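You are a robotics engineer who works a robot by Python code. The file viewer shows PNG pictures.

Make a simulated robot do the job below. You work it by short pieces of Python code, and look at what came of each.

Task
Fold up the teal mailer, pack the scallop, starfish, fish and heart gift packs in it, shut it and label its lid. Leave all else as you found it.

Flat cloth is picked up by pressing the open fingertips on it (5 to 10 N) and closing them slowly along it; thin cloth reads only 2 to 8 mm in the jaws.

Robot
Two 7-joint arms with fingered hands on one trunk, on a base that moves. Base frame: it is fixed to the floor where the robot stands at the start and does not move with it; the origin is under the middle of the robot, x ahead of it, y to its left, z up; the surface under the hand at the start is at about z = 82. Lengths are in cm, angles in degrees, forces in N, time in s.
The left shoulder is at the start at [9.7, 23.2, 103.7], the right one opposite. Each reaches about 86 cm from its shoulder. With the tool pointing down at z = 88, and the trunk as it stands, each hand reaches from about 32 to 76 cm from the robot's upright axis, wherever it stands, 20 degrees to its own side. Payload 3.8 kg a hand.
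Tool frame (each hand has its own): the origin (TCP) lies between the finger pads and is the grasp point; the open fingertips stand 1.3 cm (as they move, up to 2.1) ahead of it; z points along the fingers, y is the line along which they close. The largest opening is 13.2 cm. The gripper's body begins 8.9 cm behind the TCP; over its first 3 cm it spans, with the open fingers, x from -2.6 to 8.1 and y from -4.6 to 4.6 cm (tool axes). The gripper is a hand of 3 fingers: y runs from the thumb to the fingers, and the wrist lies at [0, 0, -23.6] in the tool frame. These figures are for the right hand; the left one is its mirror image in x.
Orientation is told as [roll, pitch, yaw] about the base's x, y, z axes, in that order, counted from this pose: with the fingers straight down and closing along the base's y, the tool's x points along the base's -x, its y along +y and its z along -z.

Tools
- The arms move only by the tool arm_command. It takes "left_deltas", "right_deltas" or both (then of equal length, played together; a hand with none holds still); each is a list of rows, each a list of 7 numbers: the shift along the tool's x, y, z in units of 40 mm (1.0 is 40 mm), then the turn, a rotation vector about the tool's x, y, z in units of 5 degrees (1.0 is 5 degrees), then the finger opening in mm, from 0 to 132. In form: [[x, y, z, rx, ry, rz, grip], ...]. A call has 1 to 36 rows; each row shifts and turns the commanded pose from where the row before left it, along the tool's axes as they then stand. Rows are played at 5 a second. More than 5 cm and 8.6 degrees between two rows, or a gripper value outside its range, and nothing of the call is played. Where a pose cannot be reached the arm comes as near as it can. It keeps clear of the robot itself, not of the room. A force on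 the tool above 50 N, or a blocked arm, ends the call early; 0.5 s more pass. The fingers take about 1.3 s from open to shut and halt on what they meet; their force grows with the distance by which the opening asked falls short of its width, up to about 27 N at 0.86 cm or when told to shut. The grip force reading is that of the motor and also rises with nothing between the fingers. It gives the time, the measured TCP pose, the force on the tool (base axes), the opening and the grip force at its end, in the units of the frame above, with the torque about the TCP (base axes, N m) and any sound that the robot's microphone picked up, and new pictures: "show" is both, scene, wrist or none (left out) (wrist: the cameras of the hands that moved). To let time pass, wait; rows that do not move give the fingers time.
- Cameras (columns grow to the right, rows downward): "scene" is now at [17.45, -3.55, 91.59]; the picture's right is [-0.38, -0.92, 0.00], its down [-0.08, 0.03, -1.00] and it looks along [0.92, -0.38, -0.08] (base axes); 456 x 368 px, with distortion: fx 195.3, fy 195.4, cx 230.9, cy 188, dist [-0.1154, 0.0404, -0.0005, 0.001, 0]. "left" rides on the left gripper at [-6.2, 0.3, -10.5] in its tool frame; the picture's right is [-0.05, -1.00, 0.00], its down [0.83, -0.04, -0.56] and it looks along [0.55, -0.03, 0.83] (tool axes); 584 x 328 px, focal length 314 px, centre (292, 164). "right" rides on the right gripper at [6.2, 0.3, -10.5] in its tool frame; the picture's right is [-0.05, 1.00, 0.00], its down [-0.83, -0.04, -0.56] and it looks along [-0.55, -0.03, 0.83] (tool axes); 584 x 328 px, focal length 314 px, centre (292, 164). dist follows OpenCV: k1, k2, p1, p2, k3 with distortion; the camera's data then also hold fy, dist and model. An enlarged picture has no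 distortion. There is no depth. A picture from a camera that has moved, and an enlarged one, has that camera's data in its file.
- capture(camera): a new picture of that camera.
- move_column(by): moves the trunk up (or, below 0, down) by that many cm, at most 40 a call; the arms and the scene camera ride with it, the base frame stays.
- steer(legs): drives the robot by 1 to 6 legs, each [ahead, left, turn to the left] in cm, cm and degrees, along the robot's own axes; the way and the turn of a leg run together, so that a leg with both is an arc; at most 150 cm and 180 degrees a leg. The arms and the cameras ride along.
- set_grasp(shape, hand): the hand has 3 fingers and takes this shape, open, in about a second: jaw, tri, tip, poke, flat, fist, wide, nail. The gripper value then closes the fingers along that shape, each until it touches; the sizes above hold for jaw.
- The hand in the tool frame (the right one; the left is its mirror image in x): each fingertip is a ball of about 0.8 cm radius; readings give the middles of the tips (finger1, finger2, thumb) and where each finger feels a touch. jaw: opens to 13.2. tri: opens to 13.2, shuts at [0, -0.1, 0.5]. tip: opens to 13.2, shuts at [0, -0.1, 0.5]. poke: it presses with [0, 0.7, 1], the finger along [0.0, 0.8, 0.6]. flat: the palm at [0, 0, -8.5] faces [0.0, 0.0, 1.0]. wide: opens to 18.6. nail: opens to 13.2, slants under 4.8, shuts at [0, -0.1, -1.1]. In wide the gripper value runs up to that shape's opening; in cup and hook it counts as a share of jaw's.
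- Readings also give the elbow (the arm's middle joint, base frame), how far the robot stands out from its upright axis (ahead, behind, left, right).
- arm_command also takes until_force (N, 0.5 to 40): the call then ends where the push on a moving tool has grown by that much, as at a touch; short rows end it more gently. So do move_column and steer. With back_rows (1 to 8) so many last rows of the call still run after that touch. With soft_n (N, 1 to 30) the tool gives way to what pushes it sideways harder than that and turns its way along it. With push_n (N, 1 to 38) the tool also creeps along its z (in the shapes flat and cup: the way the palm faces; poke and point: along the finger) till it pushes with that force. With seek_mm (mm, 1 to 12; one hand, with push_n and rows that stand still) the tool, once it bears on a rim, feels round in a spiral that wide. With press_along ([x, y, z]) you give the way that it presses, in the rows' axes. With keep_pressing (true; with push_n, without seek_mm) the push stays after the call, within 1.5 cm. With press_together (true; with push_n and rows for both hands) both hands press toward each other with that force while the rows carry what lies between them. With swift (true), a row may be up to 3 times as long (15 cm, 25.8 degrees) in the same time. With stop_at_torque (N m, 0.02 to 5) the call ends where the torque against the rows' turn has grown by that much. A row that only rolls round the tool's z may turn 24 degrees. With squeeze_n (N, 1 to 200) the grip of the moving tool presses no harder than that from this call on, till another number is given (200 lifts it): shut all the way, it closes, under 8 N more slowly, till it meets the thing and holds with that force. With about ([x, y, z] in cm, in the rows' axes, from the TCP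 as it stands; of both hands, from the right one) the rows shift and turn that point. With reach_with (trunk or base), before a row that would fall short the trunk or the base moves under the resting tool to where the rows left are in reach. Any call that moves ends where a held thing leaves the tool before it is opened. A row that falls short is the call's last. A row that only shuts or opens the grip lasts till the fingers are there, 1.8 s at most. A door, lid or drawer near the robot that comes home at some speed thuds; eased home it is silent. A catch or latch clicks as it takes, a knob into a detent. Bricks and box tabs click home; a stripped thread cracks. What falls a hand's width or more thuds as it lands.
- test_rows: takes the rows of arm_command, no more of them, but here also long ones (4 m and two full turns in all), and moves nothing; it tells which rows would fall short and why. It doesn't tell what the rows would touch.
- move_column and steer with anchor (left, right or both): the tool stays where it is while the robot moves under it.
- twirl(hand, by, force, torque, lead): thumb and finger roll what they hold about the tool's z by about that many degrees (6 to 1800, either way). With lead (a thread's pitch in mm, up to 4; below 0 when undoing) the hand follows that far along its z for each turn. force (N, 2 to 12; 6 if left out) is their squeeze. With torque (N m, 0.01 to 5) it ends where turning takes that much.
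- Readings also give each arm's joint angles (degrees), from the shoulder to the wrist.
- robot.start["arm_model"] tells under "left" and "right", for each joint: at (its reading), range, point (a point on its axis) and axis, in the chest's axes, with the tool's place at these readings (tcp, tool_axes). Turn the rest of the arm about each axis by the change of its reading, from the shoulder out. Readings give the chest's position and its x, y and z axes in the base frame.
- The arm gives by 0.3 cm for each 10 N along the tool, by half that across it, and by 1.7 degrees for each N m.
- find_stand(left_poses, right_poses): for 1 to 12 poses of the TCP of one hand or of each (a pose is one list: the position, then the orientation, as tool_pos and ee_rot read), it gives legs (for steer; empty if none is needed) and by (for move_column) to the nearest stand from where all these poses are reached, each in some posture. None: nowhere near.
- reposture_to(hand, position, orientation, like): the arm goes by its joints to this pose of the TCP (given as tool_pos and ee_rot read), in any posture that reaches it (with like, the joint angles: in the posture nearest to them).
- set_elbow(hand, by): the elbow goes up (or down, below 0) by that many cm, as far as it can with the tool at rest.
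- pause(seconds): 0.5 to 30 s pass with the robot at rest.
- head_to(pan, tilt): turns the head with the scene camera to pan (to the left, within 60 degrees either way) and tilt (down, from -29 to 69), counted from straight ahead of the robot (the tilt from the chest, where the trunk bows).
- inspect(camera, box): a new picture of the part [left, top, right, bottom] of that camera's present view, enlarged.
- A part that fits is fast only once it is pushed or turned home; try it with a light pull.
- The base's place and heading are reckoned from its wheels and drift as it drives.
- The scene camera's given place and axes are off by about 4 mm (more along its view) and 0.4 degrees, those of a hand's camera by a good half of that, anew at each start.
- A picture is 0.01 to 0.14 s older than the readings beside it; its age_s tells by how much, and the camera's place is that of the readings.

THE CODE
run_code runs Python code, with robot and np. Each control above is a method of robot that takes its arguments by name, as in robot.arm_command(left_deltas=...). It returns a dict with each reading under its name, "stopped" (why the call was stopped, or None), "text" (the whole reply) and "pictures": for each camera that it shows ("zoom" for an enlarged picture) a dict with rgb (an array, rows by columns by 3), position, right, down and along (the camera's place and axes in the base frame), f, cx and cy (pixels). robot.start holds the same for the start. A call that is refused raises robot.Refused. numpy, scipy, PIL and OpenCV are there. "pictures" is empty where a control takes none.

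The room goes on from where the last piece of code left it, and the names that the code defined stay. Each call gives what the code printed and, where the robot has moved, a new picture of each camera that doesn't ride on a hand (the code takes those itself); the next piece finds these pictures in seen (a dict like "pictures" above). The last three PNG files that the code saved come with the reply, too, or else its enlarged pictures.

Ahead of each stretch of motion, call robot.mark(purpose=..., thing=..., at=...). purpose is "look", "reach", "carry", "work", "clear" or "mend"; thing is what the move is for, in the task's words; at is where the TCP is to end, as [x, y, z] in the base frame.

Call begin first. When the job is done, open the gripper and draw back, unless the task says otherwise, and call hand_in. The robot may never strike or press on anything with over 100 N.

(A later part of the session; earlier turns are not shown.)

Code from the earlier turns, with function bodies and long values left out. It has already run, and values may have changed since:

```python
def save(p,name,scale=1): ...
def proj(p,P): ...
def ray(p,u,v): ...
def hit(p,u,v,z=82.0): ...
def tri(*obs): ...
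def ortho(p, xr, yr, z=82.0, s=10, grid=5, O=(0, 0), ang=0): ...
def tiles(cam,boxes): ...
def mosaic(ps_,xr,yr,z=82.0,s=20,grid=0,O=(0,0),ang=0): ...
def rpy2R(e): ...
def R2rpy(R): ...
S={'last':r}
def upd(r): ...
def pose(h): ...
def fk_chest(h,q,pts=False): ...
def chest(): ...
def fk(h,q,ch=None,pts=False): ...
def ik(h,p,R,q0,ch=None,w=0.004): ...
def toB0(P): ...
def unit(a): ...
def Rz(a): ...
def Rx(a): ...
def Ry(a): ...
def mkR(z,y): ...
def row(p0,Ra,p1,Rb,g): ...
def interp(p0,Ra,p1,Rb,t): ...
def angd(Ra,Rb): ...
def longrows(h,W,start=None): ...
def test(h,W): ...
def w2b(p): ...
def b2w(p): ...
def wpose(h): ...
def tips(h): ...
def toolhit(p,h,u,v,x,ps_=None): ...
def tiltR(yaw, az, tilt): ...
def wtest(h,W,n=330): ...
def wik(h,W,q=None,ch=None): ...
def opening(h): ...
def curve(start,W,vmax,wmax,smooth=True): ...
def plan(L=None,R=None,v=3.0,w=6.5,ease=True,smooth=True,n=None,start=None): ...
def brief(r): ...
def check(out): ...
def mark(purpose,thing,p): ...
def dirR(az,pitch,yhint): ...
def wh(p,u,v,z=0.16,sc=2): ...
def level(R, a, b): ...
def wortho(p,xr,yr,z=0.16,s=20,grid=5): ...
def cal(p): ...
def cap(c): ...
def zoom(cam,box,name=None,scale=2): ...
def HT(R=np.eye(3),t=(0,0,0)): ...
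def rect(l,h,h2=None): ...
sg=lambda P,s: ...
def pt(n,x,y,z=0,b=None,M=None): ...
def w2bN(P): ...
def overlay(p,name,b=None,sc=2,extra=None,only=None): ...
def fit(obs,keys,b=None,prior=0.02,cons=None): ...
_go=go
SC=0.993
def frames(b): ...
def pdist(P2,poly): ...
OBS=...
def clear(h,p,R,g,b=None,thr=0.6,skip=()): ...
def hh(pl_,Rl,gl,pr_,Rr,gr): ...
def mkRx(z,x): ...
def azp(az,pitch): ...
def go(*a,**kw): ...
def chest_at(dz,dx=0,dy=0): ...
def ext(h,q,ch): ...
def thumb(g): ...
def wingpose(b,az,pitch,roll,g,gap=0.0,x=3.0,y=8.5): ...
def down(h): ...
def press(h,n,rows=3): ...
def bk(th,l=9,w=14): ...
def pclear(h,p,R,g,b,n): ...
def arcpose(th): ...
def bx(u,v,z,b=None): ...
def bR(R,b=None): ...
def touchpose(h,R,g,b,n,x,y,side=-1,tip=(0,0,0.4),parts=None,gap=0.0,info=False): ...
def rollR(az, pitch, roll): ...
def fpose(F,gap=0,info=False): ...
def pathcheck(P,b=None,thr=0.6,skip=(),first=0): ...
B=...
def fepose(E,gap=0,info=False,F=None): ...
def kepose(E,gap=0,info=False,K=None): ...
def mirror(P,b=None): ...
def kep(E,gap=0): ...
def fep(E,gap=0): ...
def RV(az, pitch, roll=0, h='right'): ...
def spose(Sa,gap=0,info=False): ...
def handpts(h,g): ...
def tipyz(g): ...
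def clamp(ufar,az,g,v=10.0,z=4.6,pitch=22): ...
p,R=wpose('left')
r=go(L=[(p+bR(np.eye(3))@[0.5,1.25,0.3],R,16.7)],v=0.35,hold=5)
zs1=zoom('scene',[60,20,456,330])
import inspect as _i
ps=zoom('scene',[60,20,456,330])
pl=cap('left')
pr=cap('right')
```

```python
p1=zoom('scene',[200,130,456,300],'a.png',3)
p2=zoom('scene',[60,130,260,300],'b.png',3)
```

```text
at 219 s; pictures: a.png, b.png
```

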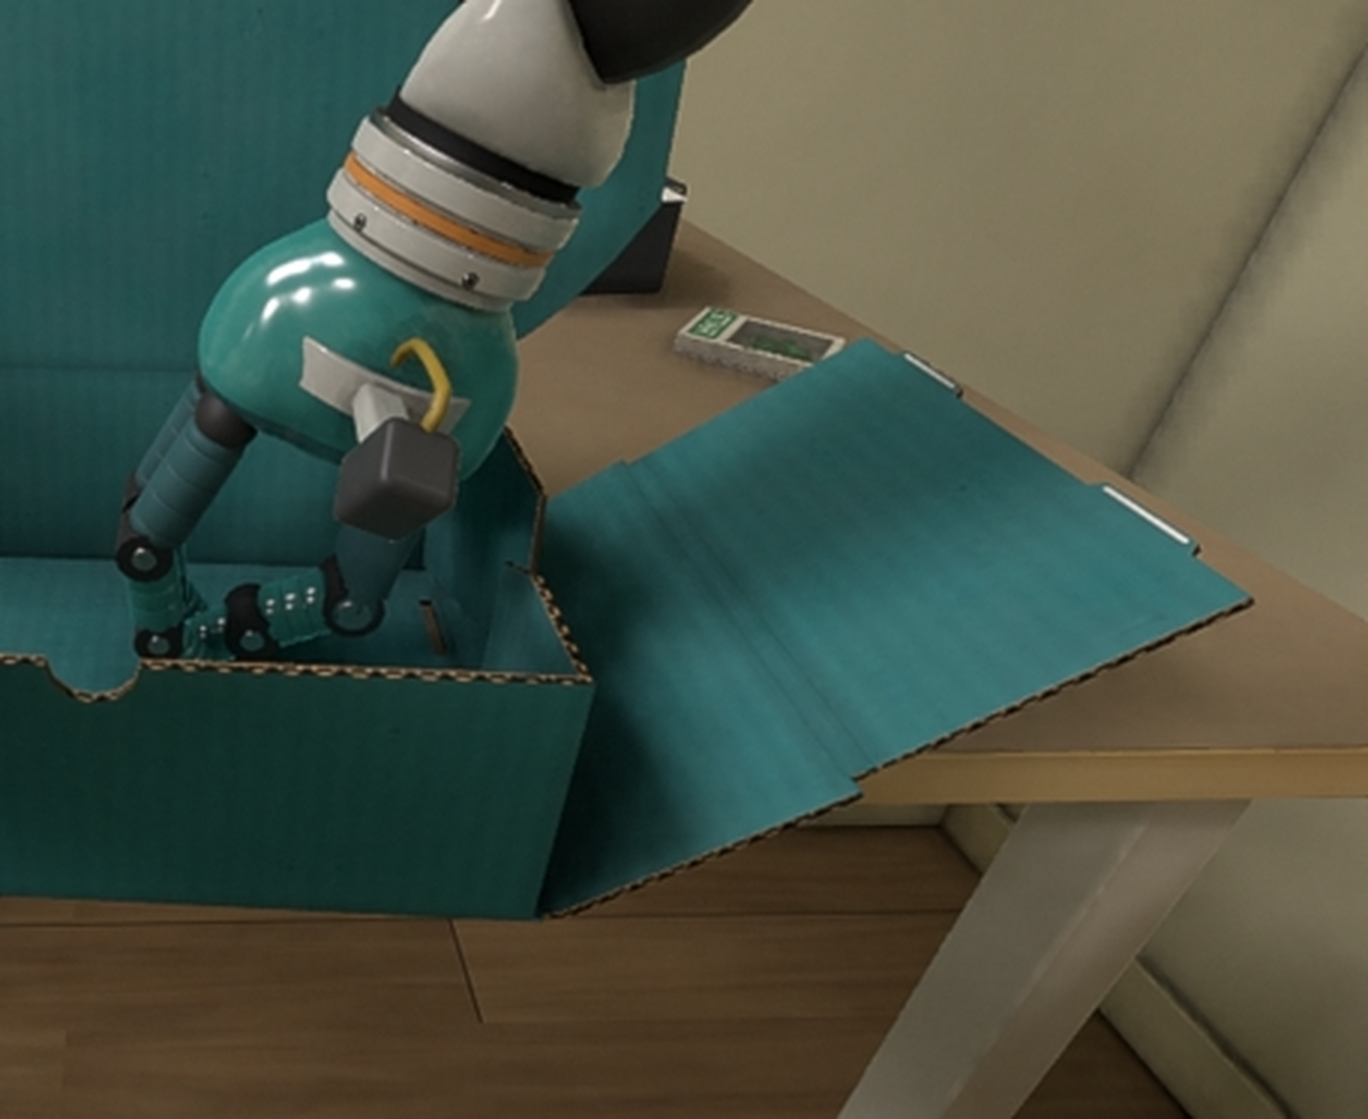

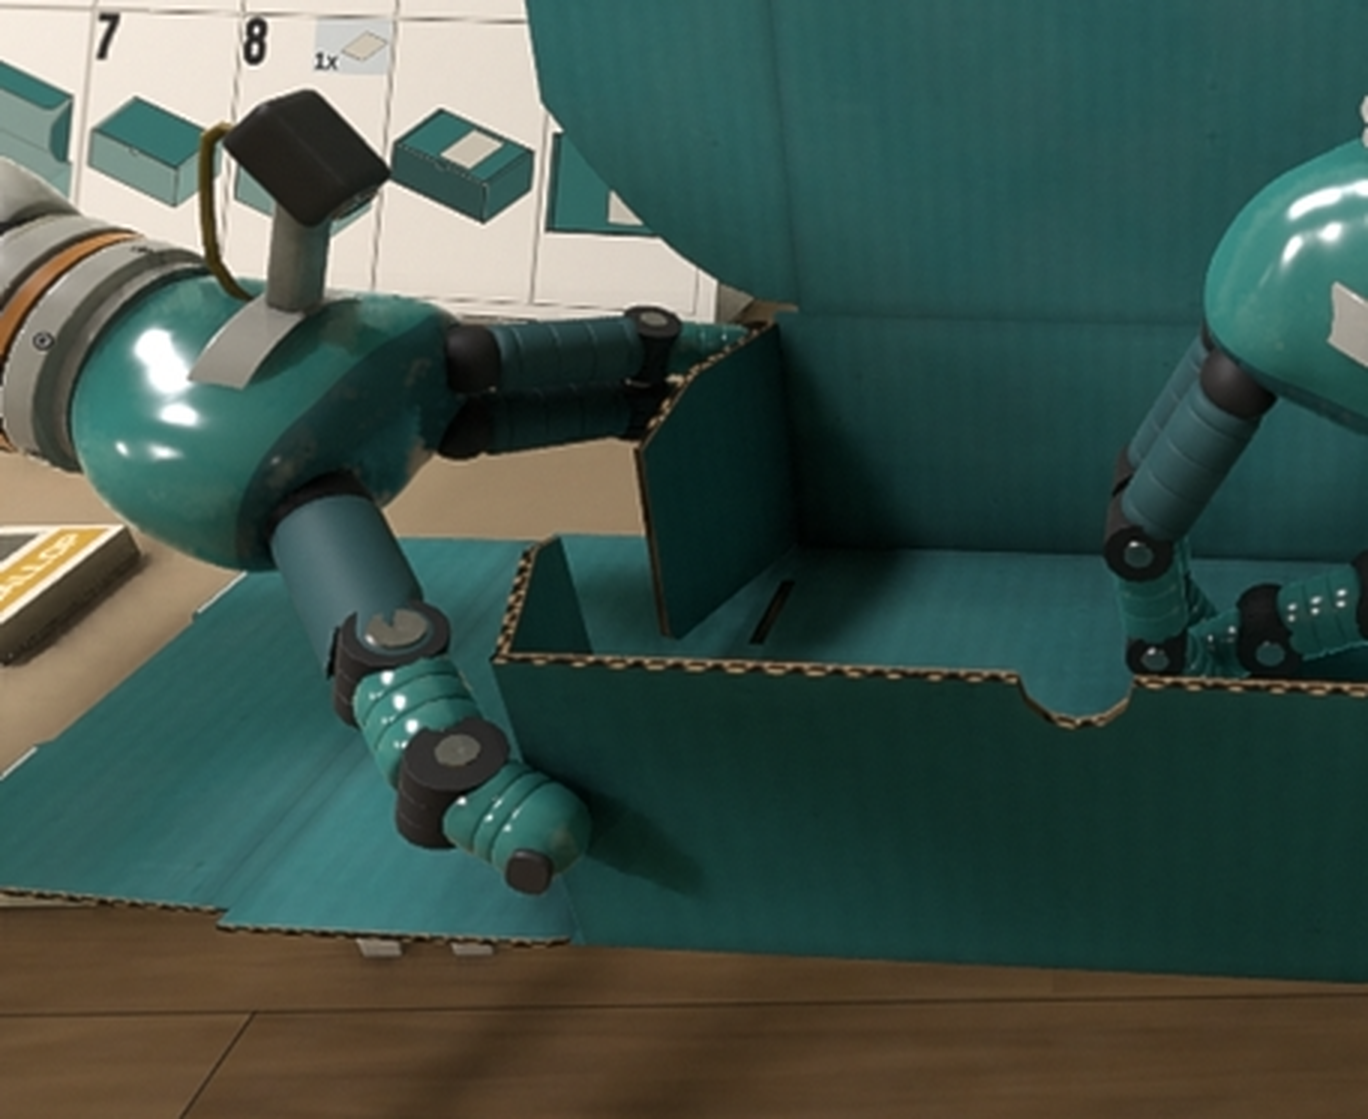

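```python
obs=[(p1,3,[('F',8.1,11.37,593,681),('F',0,11.37,540,916),('SR',8.3,-7.65,861,795),('IR',8,-7,1252,602),('IR',8,7,866,339),('SR',8.3,7.65,620,462)]),
(p2,3,[('F',8.1,-11.37,497,659),('F',0,-11.37,578,943),('K',0,11.37,797,548),('KL',7,-6.4,640,447),('KL',7,-0.65,666,636),('FL',4.5,7.72,527,549),('FL',7,6.4,556,537),('SL',8.3,7.65,219,926)]),
(ps,2.5,[('LID',14.65,10.55,317,249),('LID',14.65,-10.55,659,249),('WL',7.25,-11.4,212,304),('WR',7.25,11.4,775,308)])]
b1=fit(obs,['u','v','yaw','F','K','LID','SR','FL','KL','WR','WL'])
obsL=[(pl,2,[('KL',4.5,-7.72,300,218),('KL',7,-6.4,513,305),('KL',7,-0.65,567,470),('FL',4.5,7.72,880,343),('FL',7,6.4,692,441),('FL',7,0.65,645,555),('F',8.1,-11.37,1175,235)])]
b2=fit(obsL,['u','v','yaw','F','K','FL','KL'],b1)
overlay(pl,'a.png',b2,2); overlay(p1,'b.png',b1,3); overlay(p2,'c.png',b1,3)
print(tips('left'))
```

```text
{'u': -13.21, 'v': 1.32, 'yaw': -2.99, 'F': 91.32, 'K': 80.59, 'LID': 1.33, 'SR': 39.38, 'FL': 67.56, 'KL': 78.21, 'WR': 4.58, 'WL': 1.2} res [0.11 0.31 0.06 0.05 0.06 0.02 0.09 0.23 0.11 0.01 0.02 0.11 0.1  0.11
 0.01 0.04 0.01 0.01]
{'u': -13.02, 'v': 1.49, 'yaw': -3.37, 'F': 91.79, 'K': 81.37, 'FL': 68.47, 'KL': 79.53} res [0.02 0.01 0.01 0.06 0.05 0.01 0.01]
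[[ -2.82888584  11.05241462   5.68950909]
 [ -2.67860975  11.92350351   3.4871646 ]
 [-20.7304423   12.39924462   4.76337455]]
at 219 s; pictures: a.png, b.png, c.png
```

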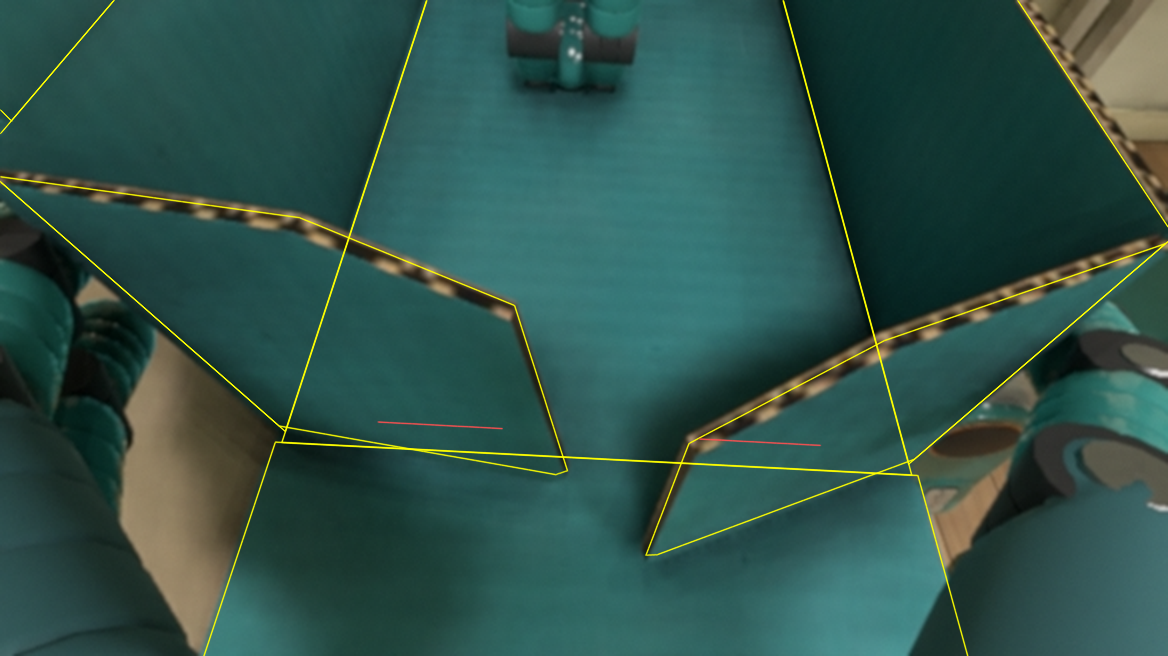

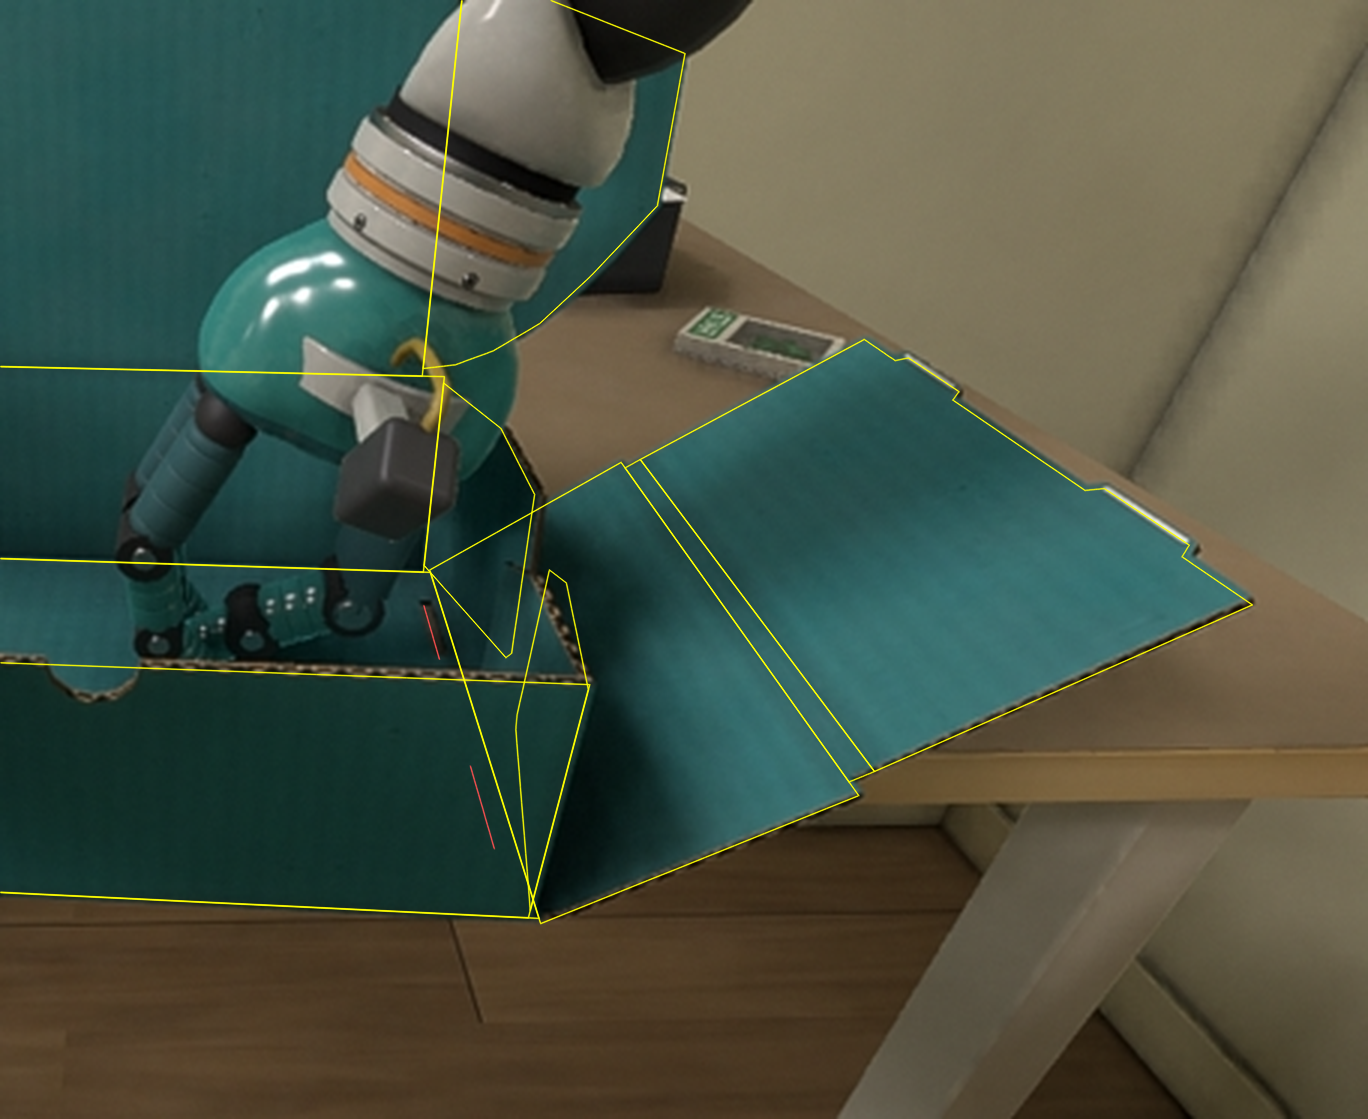

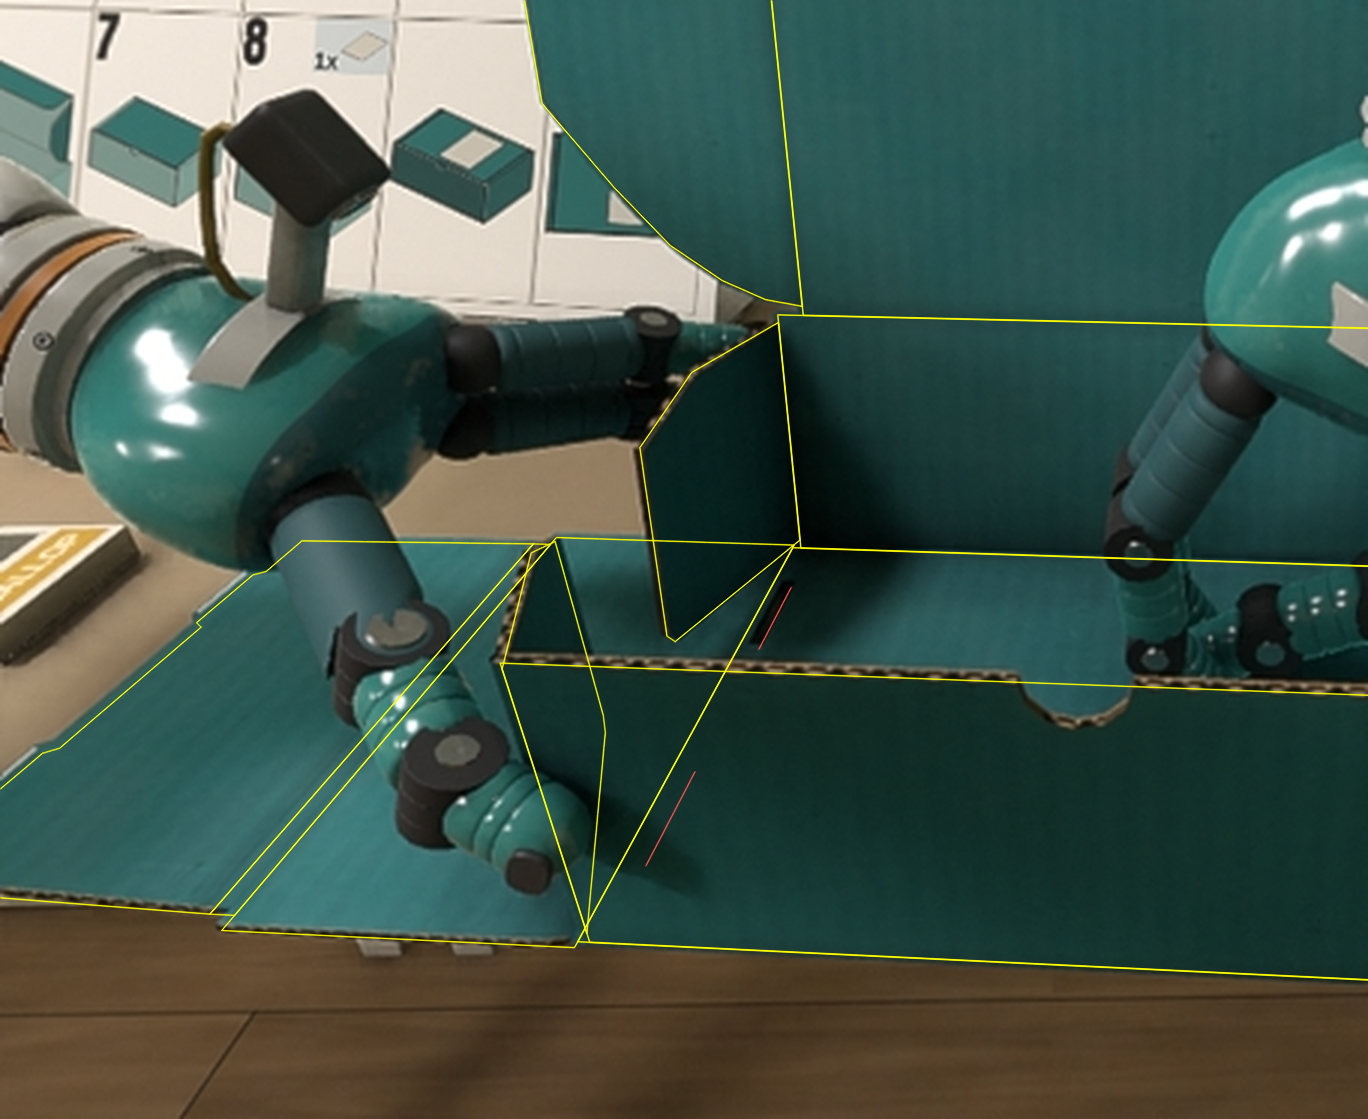

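```python
print(OBS)
print('baseboard',wh(p1,945,850,-82,3),wh(p1,1180,1110,-82,3))
B.update(u=-13.1,v=1.38,yaw=-3.1,F=91.3,K=81,LID=1.2,SR=39.4,FL=68,KL=79,WR=4.6,WL=1.2,FR=82,KR=76)
def ring(T,Fp,u=0.0,az=90,side=-1,b=None):
    # thumb and finger tip centres in (s,z): s runs inward from the side crease
    T=np.array(T,float);Fp=np.array(Fp,float); d=Fp-T; L=np.linalg.norm(d); pitch=np.degrees(np.arctan2(d[0],d[1]))
    R=RV(az,pitch); m=(T+Fp)/2; p=np.array([u,-11.65*SC+m[0],m[1]+0.2])-R[:,2]*0.45
    P=(bx(*p,b=b),bR(R,b),max(L-1.7,0))
    return P if side<0 else mirror(P,b)
def inner(Sa,TR,IR,x,off=0.88):
    e=lambda a:np.array([-np.cos(np.radians(a)),np.sin(np.radians(a))]); a=Sa+TR+IR
    n=np.array([-np.sin(np.radians(a)),-np.cos(np.radians(a))])
    return (8.3*e(Sa)+0.6*e(Sa+TR)+x*e(a))*SC+n*off
def rise(Sa,gap=0.0,side=-1,b=None):
    k=[39,60,90]; Fp=inner(Sa,0,0,6.5,0.88+gap); L=np.interp(Sa,k,[3.6,7.3,10.0]); pt_=np.radians(np.interp(Sa,k,[4,2,2]))
    return ring(Fp-L*np.array([np.sin(pt_),np.cos(pt_)]),Fp,az=np.interp(Sa,k,[78,83,90]),side=side,b=b)
for Sa in (39,50,60,75,90):
    P=rise(Sa); print(Sa,np.round(P[0],1),round(P[2],1),clear('right',*P,dict(B,SR=Sa),0.8))
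Wa=[(bx(0.8,-4.5,7.0),bR(RV(90,68)),0),(bx(0.3,-9,13.0),bR(RV(88,58)),0),(bx(0,-20,15.5),bR(RV(82,32)),0),(bx(0,-27.5,12.6),bR(RV(78,12)),0.5),(bx(0,-27.6,8.2),bR(RV(78,5)),1.6),rise(39,0.8)]
Wb=[rise(s) for s in (45,55,65,75,85,90)]
P=go(R=Wa,v=3.5,dry=True); pathcheck(P,thr=0.9,first=1)
q=wik('right',Wa+Wb)
print(wtest('right',Wa+Wb))
```

```text
{'table': (array([15.6, 12. , -1.5]), 0, (31.2, 57.3, 1.6)), 'disp': (array([ 29.3 , -27.5 ,   4.05]), 6, (5.6, 6.3, 4.05)), 'label': (array([ 22.5, -28.2,   8. ]), 6, (2.2, 3.9, 0.1)), 'starfish': (array([ -4.7, -36.2,   0.7]), 24.5, (3.8, 2.8, 0.7)), 'star': (array([ 14.6, -35. ,   0.7]), 47, (3.8, 2.8, 0.7)), 'scallop': (array([-8.1, 37.2,  0.7]), 1, (2.8, 3.8, 0.7)), 'heart': (array([ 4.4, 39.1,  0.7]), 4, (2.8, 3.8, 0.7))}
baseboard [ 44.05 -98.87 -82.  ] [  14.42 -100.95  -82.  ]
39 [-14.5 -23.2   7.4] 1.9 IR:f1T- -0.2
50 [-14.4 -21.2   8.6] 3.8 IR:f1T- -0.1
60 [-14.3 -19.1   9.4] 5.6 IR:f1T- -0.1
75 [-14.  -15.6  10.4] 7.0 IR:f1T- -0.1
90 [-13.8 -11.7  10.5] 8.3 FR:thT- -0.2 KR:thd- 0.6 SR:thT- 0.4 IR:f1T- 0.0
rows 15 test: every row is in reach
right 
right 14 [-14.5 -23.7   6.8] IR:f1T- 0.8
   [-12.5  -3.2   7. ] [ 113.   46. -117.  101.  120.  -32.  -31.] 0.0 0.0 elbow [-25. -33.  47.]
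   [-13.3  -7.6  13. ] [ 106.   64. -105.  110.  120.  -36.  -37.] 0.0 0.0 elbow [-30. -42.  46.]
   [-14.2 -18.6  15.5] [ 60.  86. -64. 110. 147. -39. -78.] 0.0 0.0 elbow [-42. -54.  37.]
   [-14.6 -26.1  12.6] [ 16.  68. -17.  94. 147. -59. -92.] 0.0 0.0 elbow [-50. -53.  23.]
   [-14.6 -26.2   8.2] [ 14.  51.  -7.  83. 138. -71. -94.] 0.0 0.0 elbow [-50. -49.  15.]
   [-14.5 -23.7   6.8] [ 14.  43.  -4.  84. 130. -72. -92.] 0.0 0.0 elbow [-50. -46.  12.]
   [-14.5 -22.2   8.1] [ 15.  40.  -1.  86. 126. -74. -88.] 0.0 0.0 elbow [-50. -44.  11.]
   [-14.3 -20.2   9. ] [ 17.  37.   0.  87. 123. -76. -85.] 0.0 0.0 elbow [-49. -43.  10.]
   [-14.2 -18.    9.8] [ 19.  35.  -0.  88. 121. -77. -83.] 0.0 0.0 elbow [-48. -42.  10.]
   [-14.  -15.6  10.4] [ 21.  33.  -1.  88. 119. -78. -81.] 0.0 0.0 elbow [-47. -41.   9.]
   [-13.9 -13.   10.6] [ 23.  31.  -3.  88. 117. -78. -80.] 0.0 0.0 elbow [-45. -39.   9.]
   [-13.8 -11.7  10.5] [ 24.  29.  -4.  88. 116. -78. -80.] 0.0 0.0 elbow [-45. -39.   9.]
every row is in reach right fingertips at the last pose, as now bent (base frame): [[26.1, -21.2, 91.8], [28.4, -21.9, 91.8], [27.2, -21.7, 91.9]]
at 222 s; pictures: scene
```

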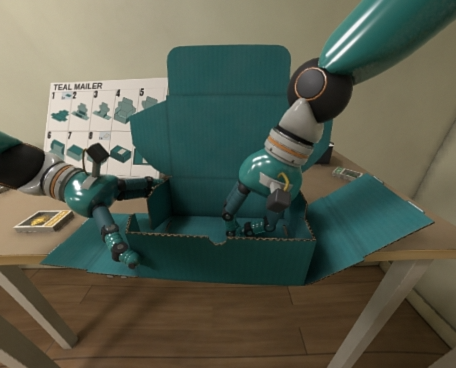

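```python
print([j['range'] for j in robot.start['arm_model']['right']['joints']] if 'joints' in robot.start['arm_model']['right'] else robot.start['arm_model']['right'].keys())
def cmdpose(h,dz):
    p,R=wpose(h); return {h:(p-np.array([0,0,dz]),R,S['g'][h])}
mark('reach','right side wall of the teal mailer',Wa[-1][0])
r=go(R=Wa,v=3.3,start=cmdpose('right',0.7),show='wrist')
ps=zoom('scene',[60,20,456,330]); overlay(ps,'a.png',sc=2.5)
pl=cap('left'); overlay(pl,'b.png'); pr=cap('right'); overlay(pr,'c.png')
```

```text
dict_keys(['at', 'range', 'point', 'axis', 'slides', 'tcp', 'tool_axes'])
t=226.6 stopped=None
 L p=[-11.62, 11.49, 4.48] z=[-0.04, -0.92, -0.38] y=[1.0, -0.04, -0.0] F=[0.7, 0.3, -0.3] open=16.49 gf=0.6
 R p=[-14.55, -23.63, 6.71] z=[0.26, 0.96, -0.07] y=[0.02, 0.07, 1.0] F=[-0.5, 0.3, 0.2] open=1.90 gf=0.0
  left_touch: [[-1.24, 7.98, -1.31], None, [-0.02, -8.19, -1.18]]
  right joints allow a turn about the tool's z of: [280.0, -90.0]
at 227 s; pictures: scene, a.png, b.png, c.png
```

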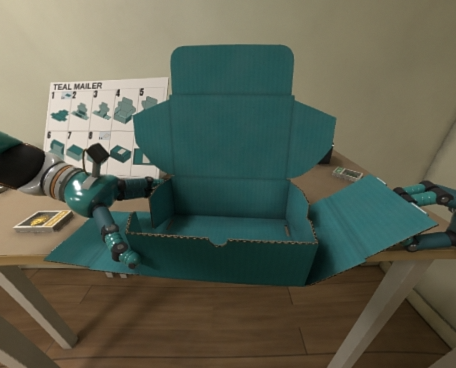

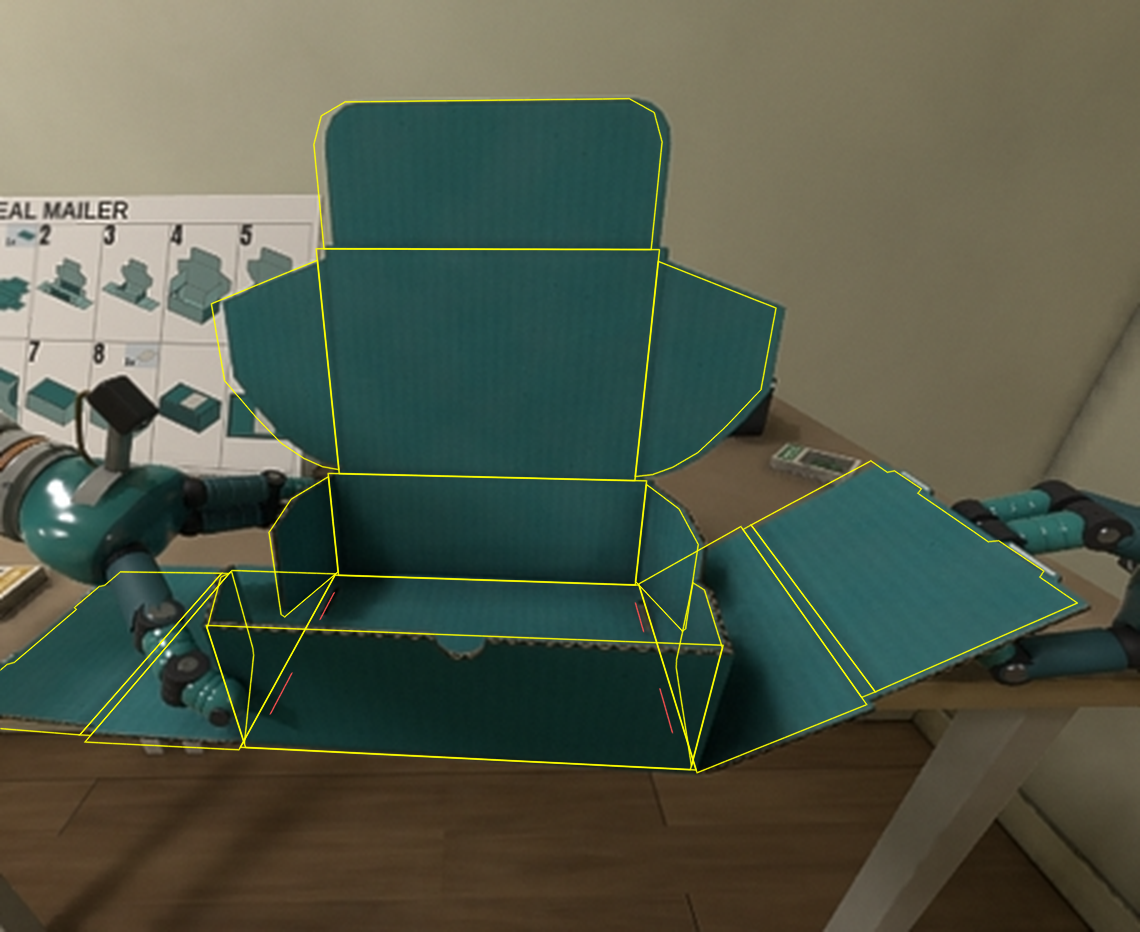

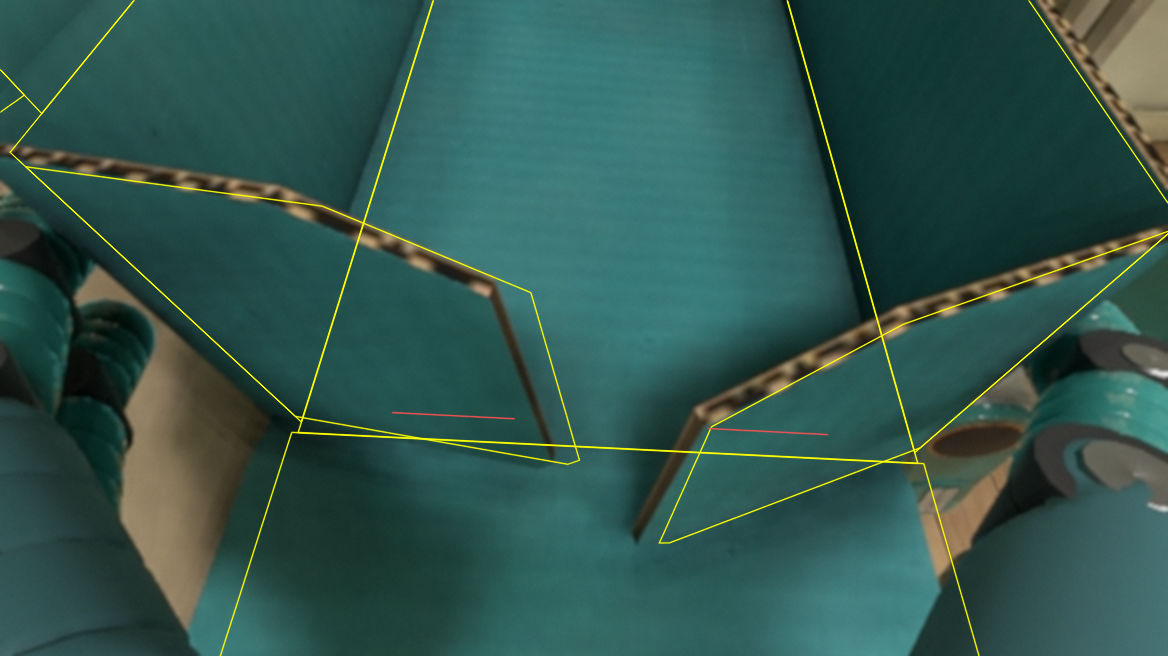

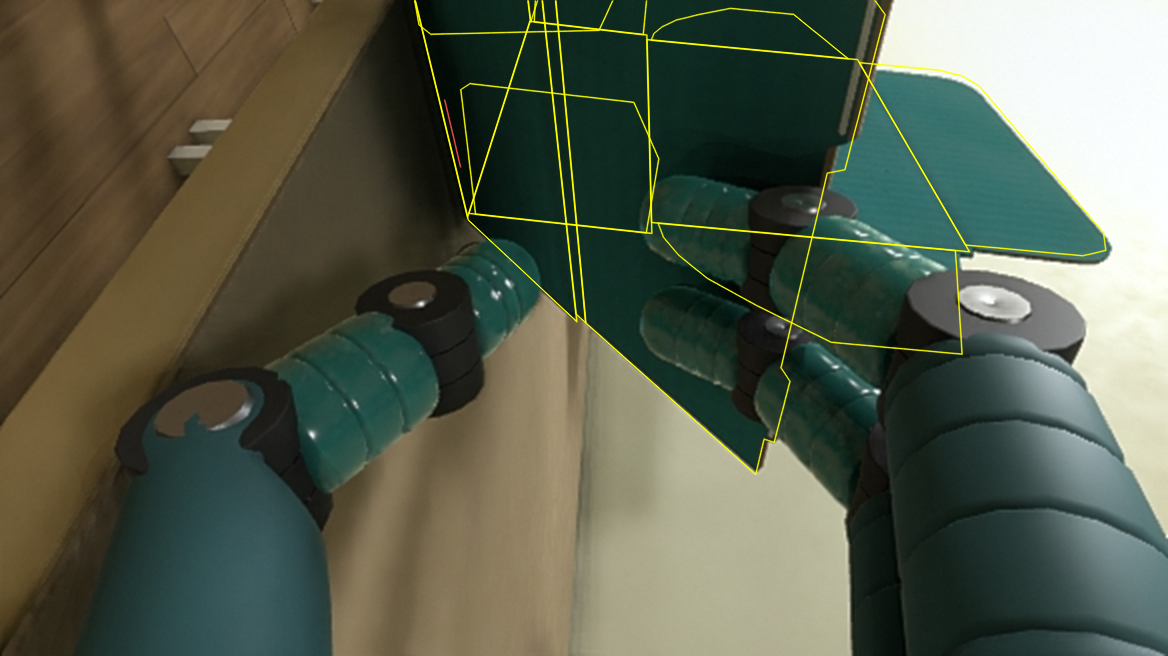

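```python
pa=zoom('scene',[120,150,340,300],'a.png',3)
obsL=[(pl,2,[('KL',4.5,-7.72,280,186),('KL',7,-6.4,490,281),('KL',7,-0.65,553,458),('FL',4.5,7.72,897,307),('FL',7,6.4,697,410),('FL',7,0.65,635,540)]),
(ps,2.5,[('LID',14.65,-10.55,668,248),('WL',7.25,-11.4,223,304),('WR',7.25,11.4,785,307),('IR',8,-7,1089,606),('SR',8.3,-7.65,875,709),('F',8.1,11.37,733,650),('F',0,11.37,700,775)])]
b2=fit(obsL,['u','v','yaw','F','K','FL','KL','LID','SR'])
overlay(pa,'b.png',b2,3)
print(robot.start['arm_model']['right']['range'],S['last']['right_joint angles'])
```

```text
{'u': -12.97, 'v': 0.99, 'yaw': -4.21, 'F': 89.89, 'K': 80.24, 'FL': 65.91, 'KL': 75.88, 'LID': 2.14, 'SR': 39.73} res [0.03 0.06 0.06 0.06 0.06 0.25 0.1  0.12 0.09 0.05 0.06 0.1  0.27]
[[-66.0, 170.0], [-23.0, 147.0], [-147.0, 147.0], [2.0, 144.0], [-164.0, 164.0], [-115.0, 115.0], [-172.0, 172.0]] [17.7, 58.4, -23.9, 84.6, 152.6, -62.0, -105.6]
at 227 s; pictures: a.png, b.png
```

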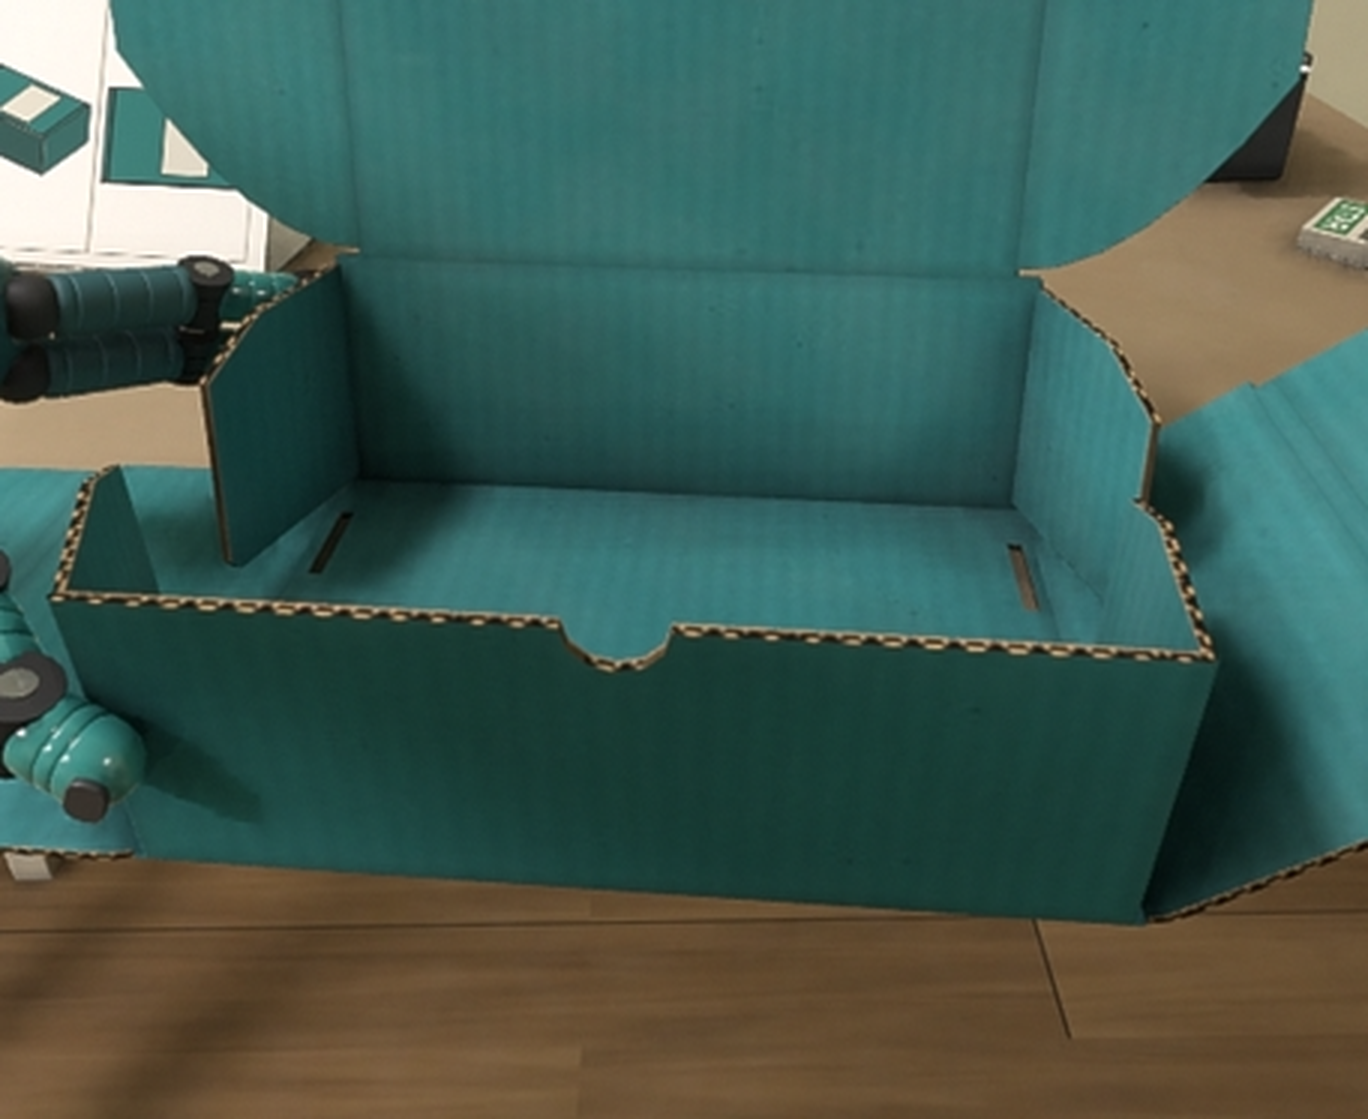

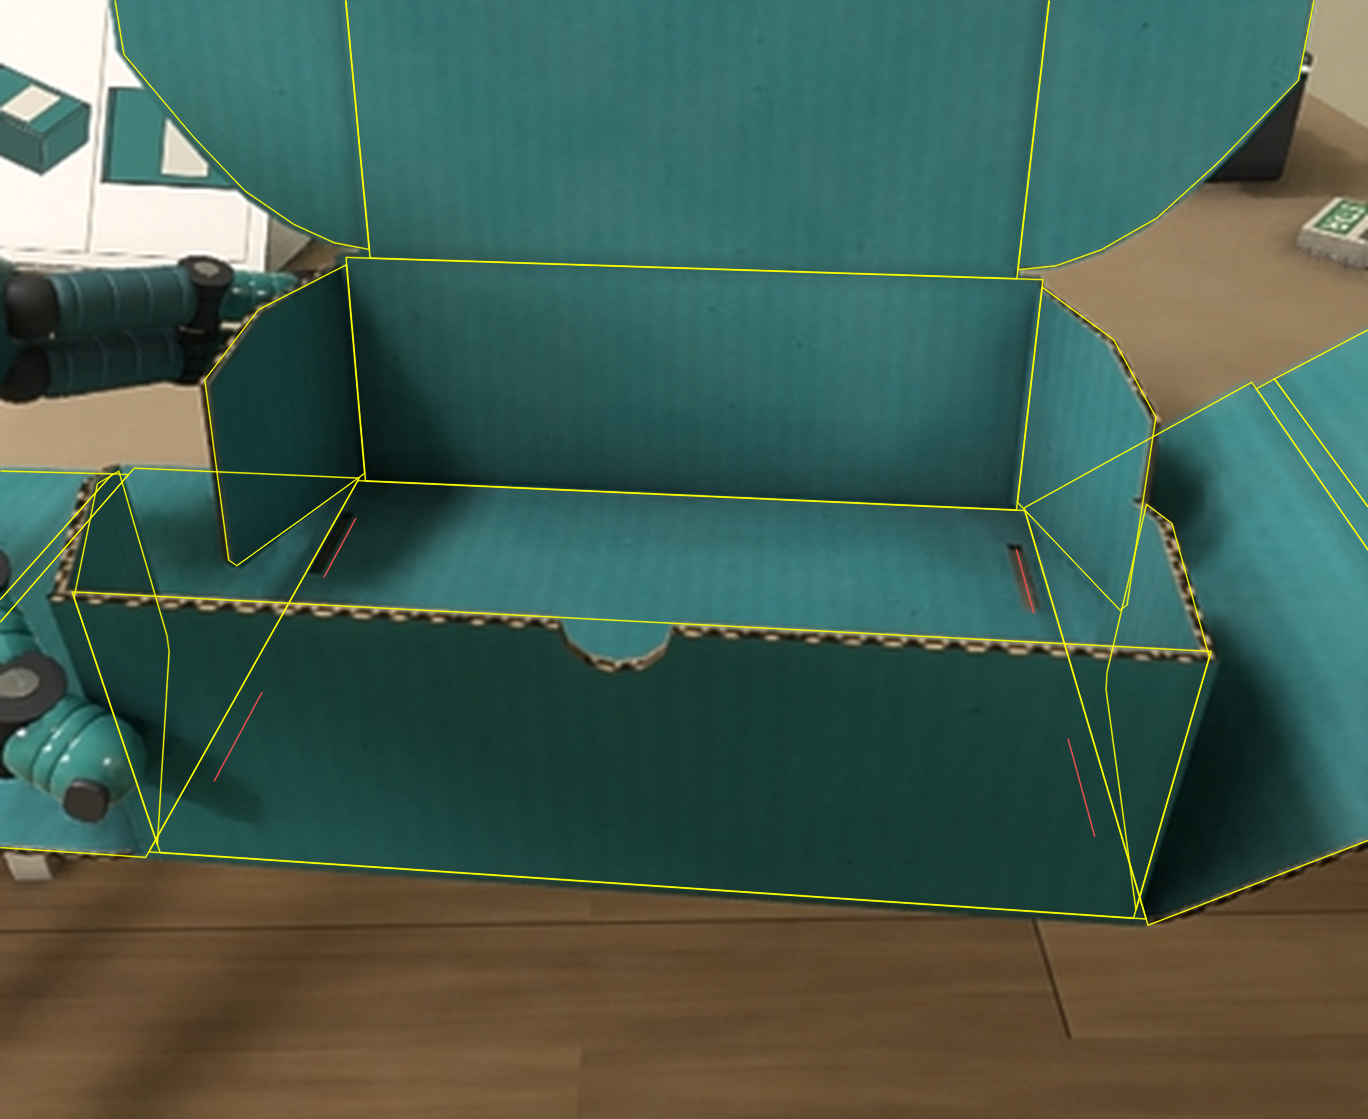

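```python
B.update(b2); B.update(v=1.08)
Wb=[rise(s) for s in (41,50,60,70,80,86,90)]
mark('work','right side wall of the teal mailer',Wb[-1][0])
r=go(R=Wb,v=1.6,hold=2)
ps=zoom('scene',[120,70,400,300]); B.update(SR=90,FR=90,KR=90); overlay(ps,'a.png',sc=3)
pl=cap('left'); overlay(pl,'b.png'); pr=cap('right'); overlay(pr,'c.png')
```

```text
t=229.2 stopped=None
 L p=[-11.63, 11.5, 4.45] z=[-0.04, -0.92, -0.38] y=[1.0, -0.04, -0.0] F=[-0.0, 0.4, -1.2] open=16.50 gf=0.8
 R p=[-14.04, -12.19, 10.65] z=[0.07, 1.0, -0.03] y=[0.01, 0.03, 1.0] F=[-0.8, 0.1, -0.1] open=8.52 gf=0.1
  left_mean force: [0.33, 0.49, -0.77]
  left_touch: [[-1.34, 8.04, -1.32], None, [-0.11, -8.21, -1.18]]
  right_mean force: [0.04, -0.5, -0.14]
  right_touch: [None, [-1.41, 5.25, 1.34], None]
  right joints allow a turn about the tool's z of: [280.0, -90.0]
at 229 s; pictures: scene, a.png, b.png, c.png
```

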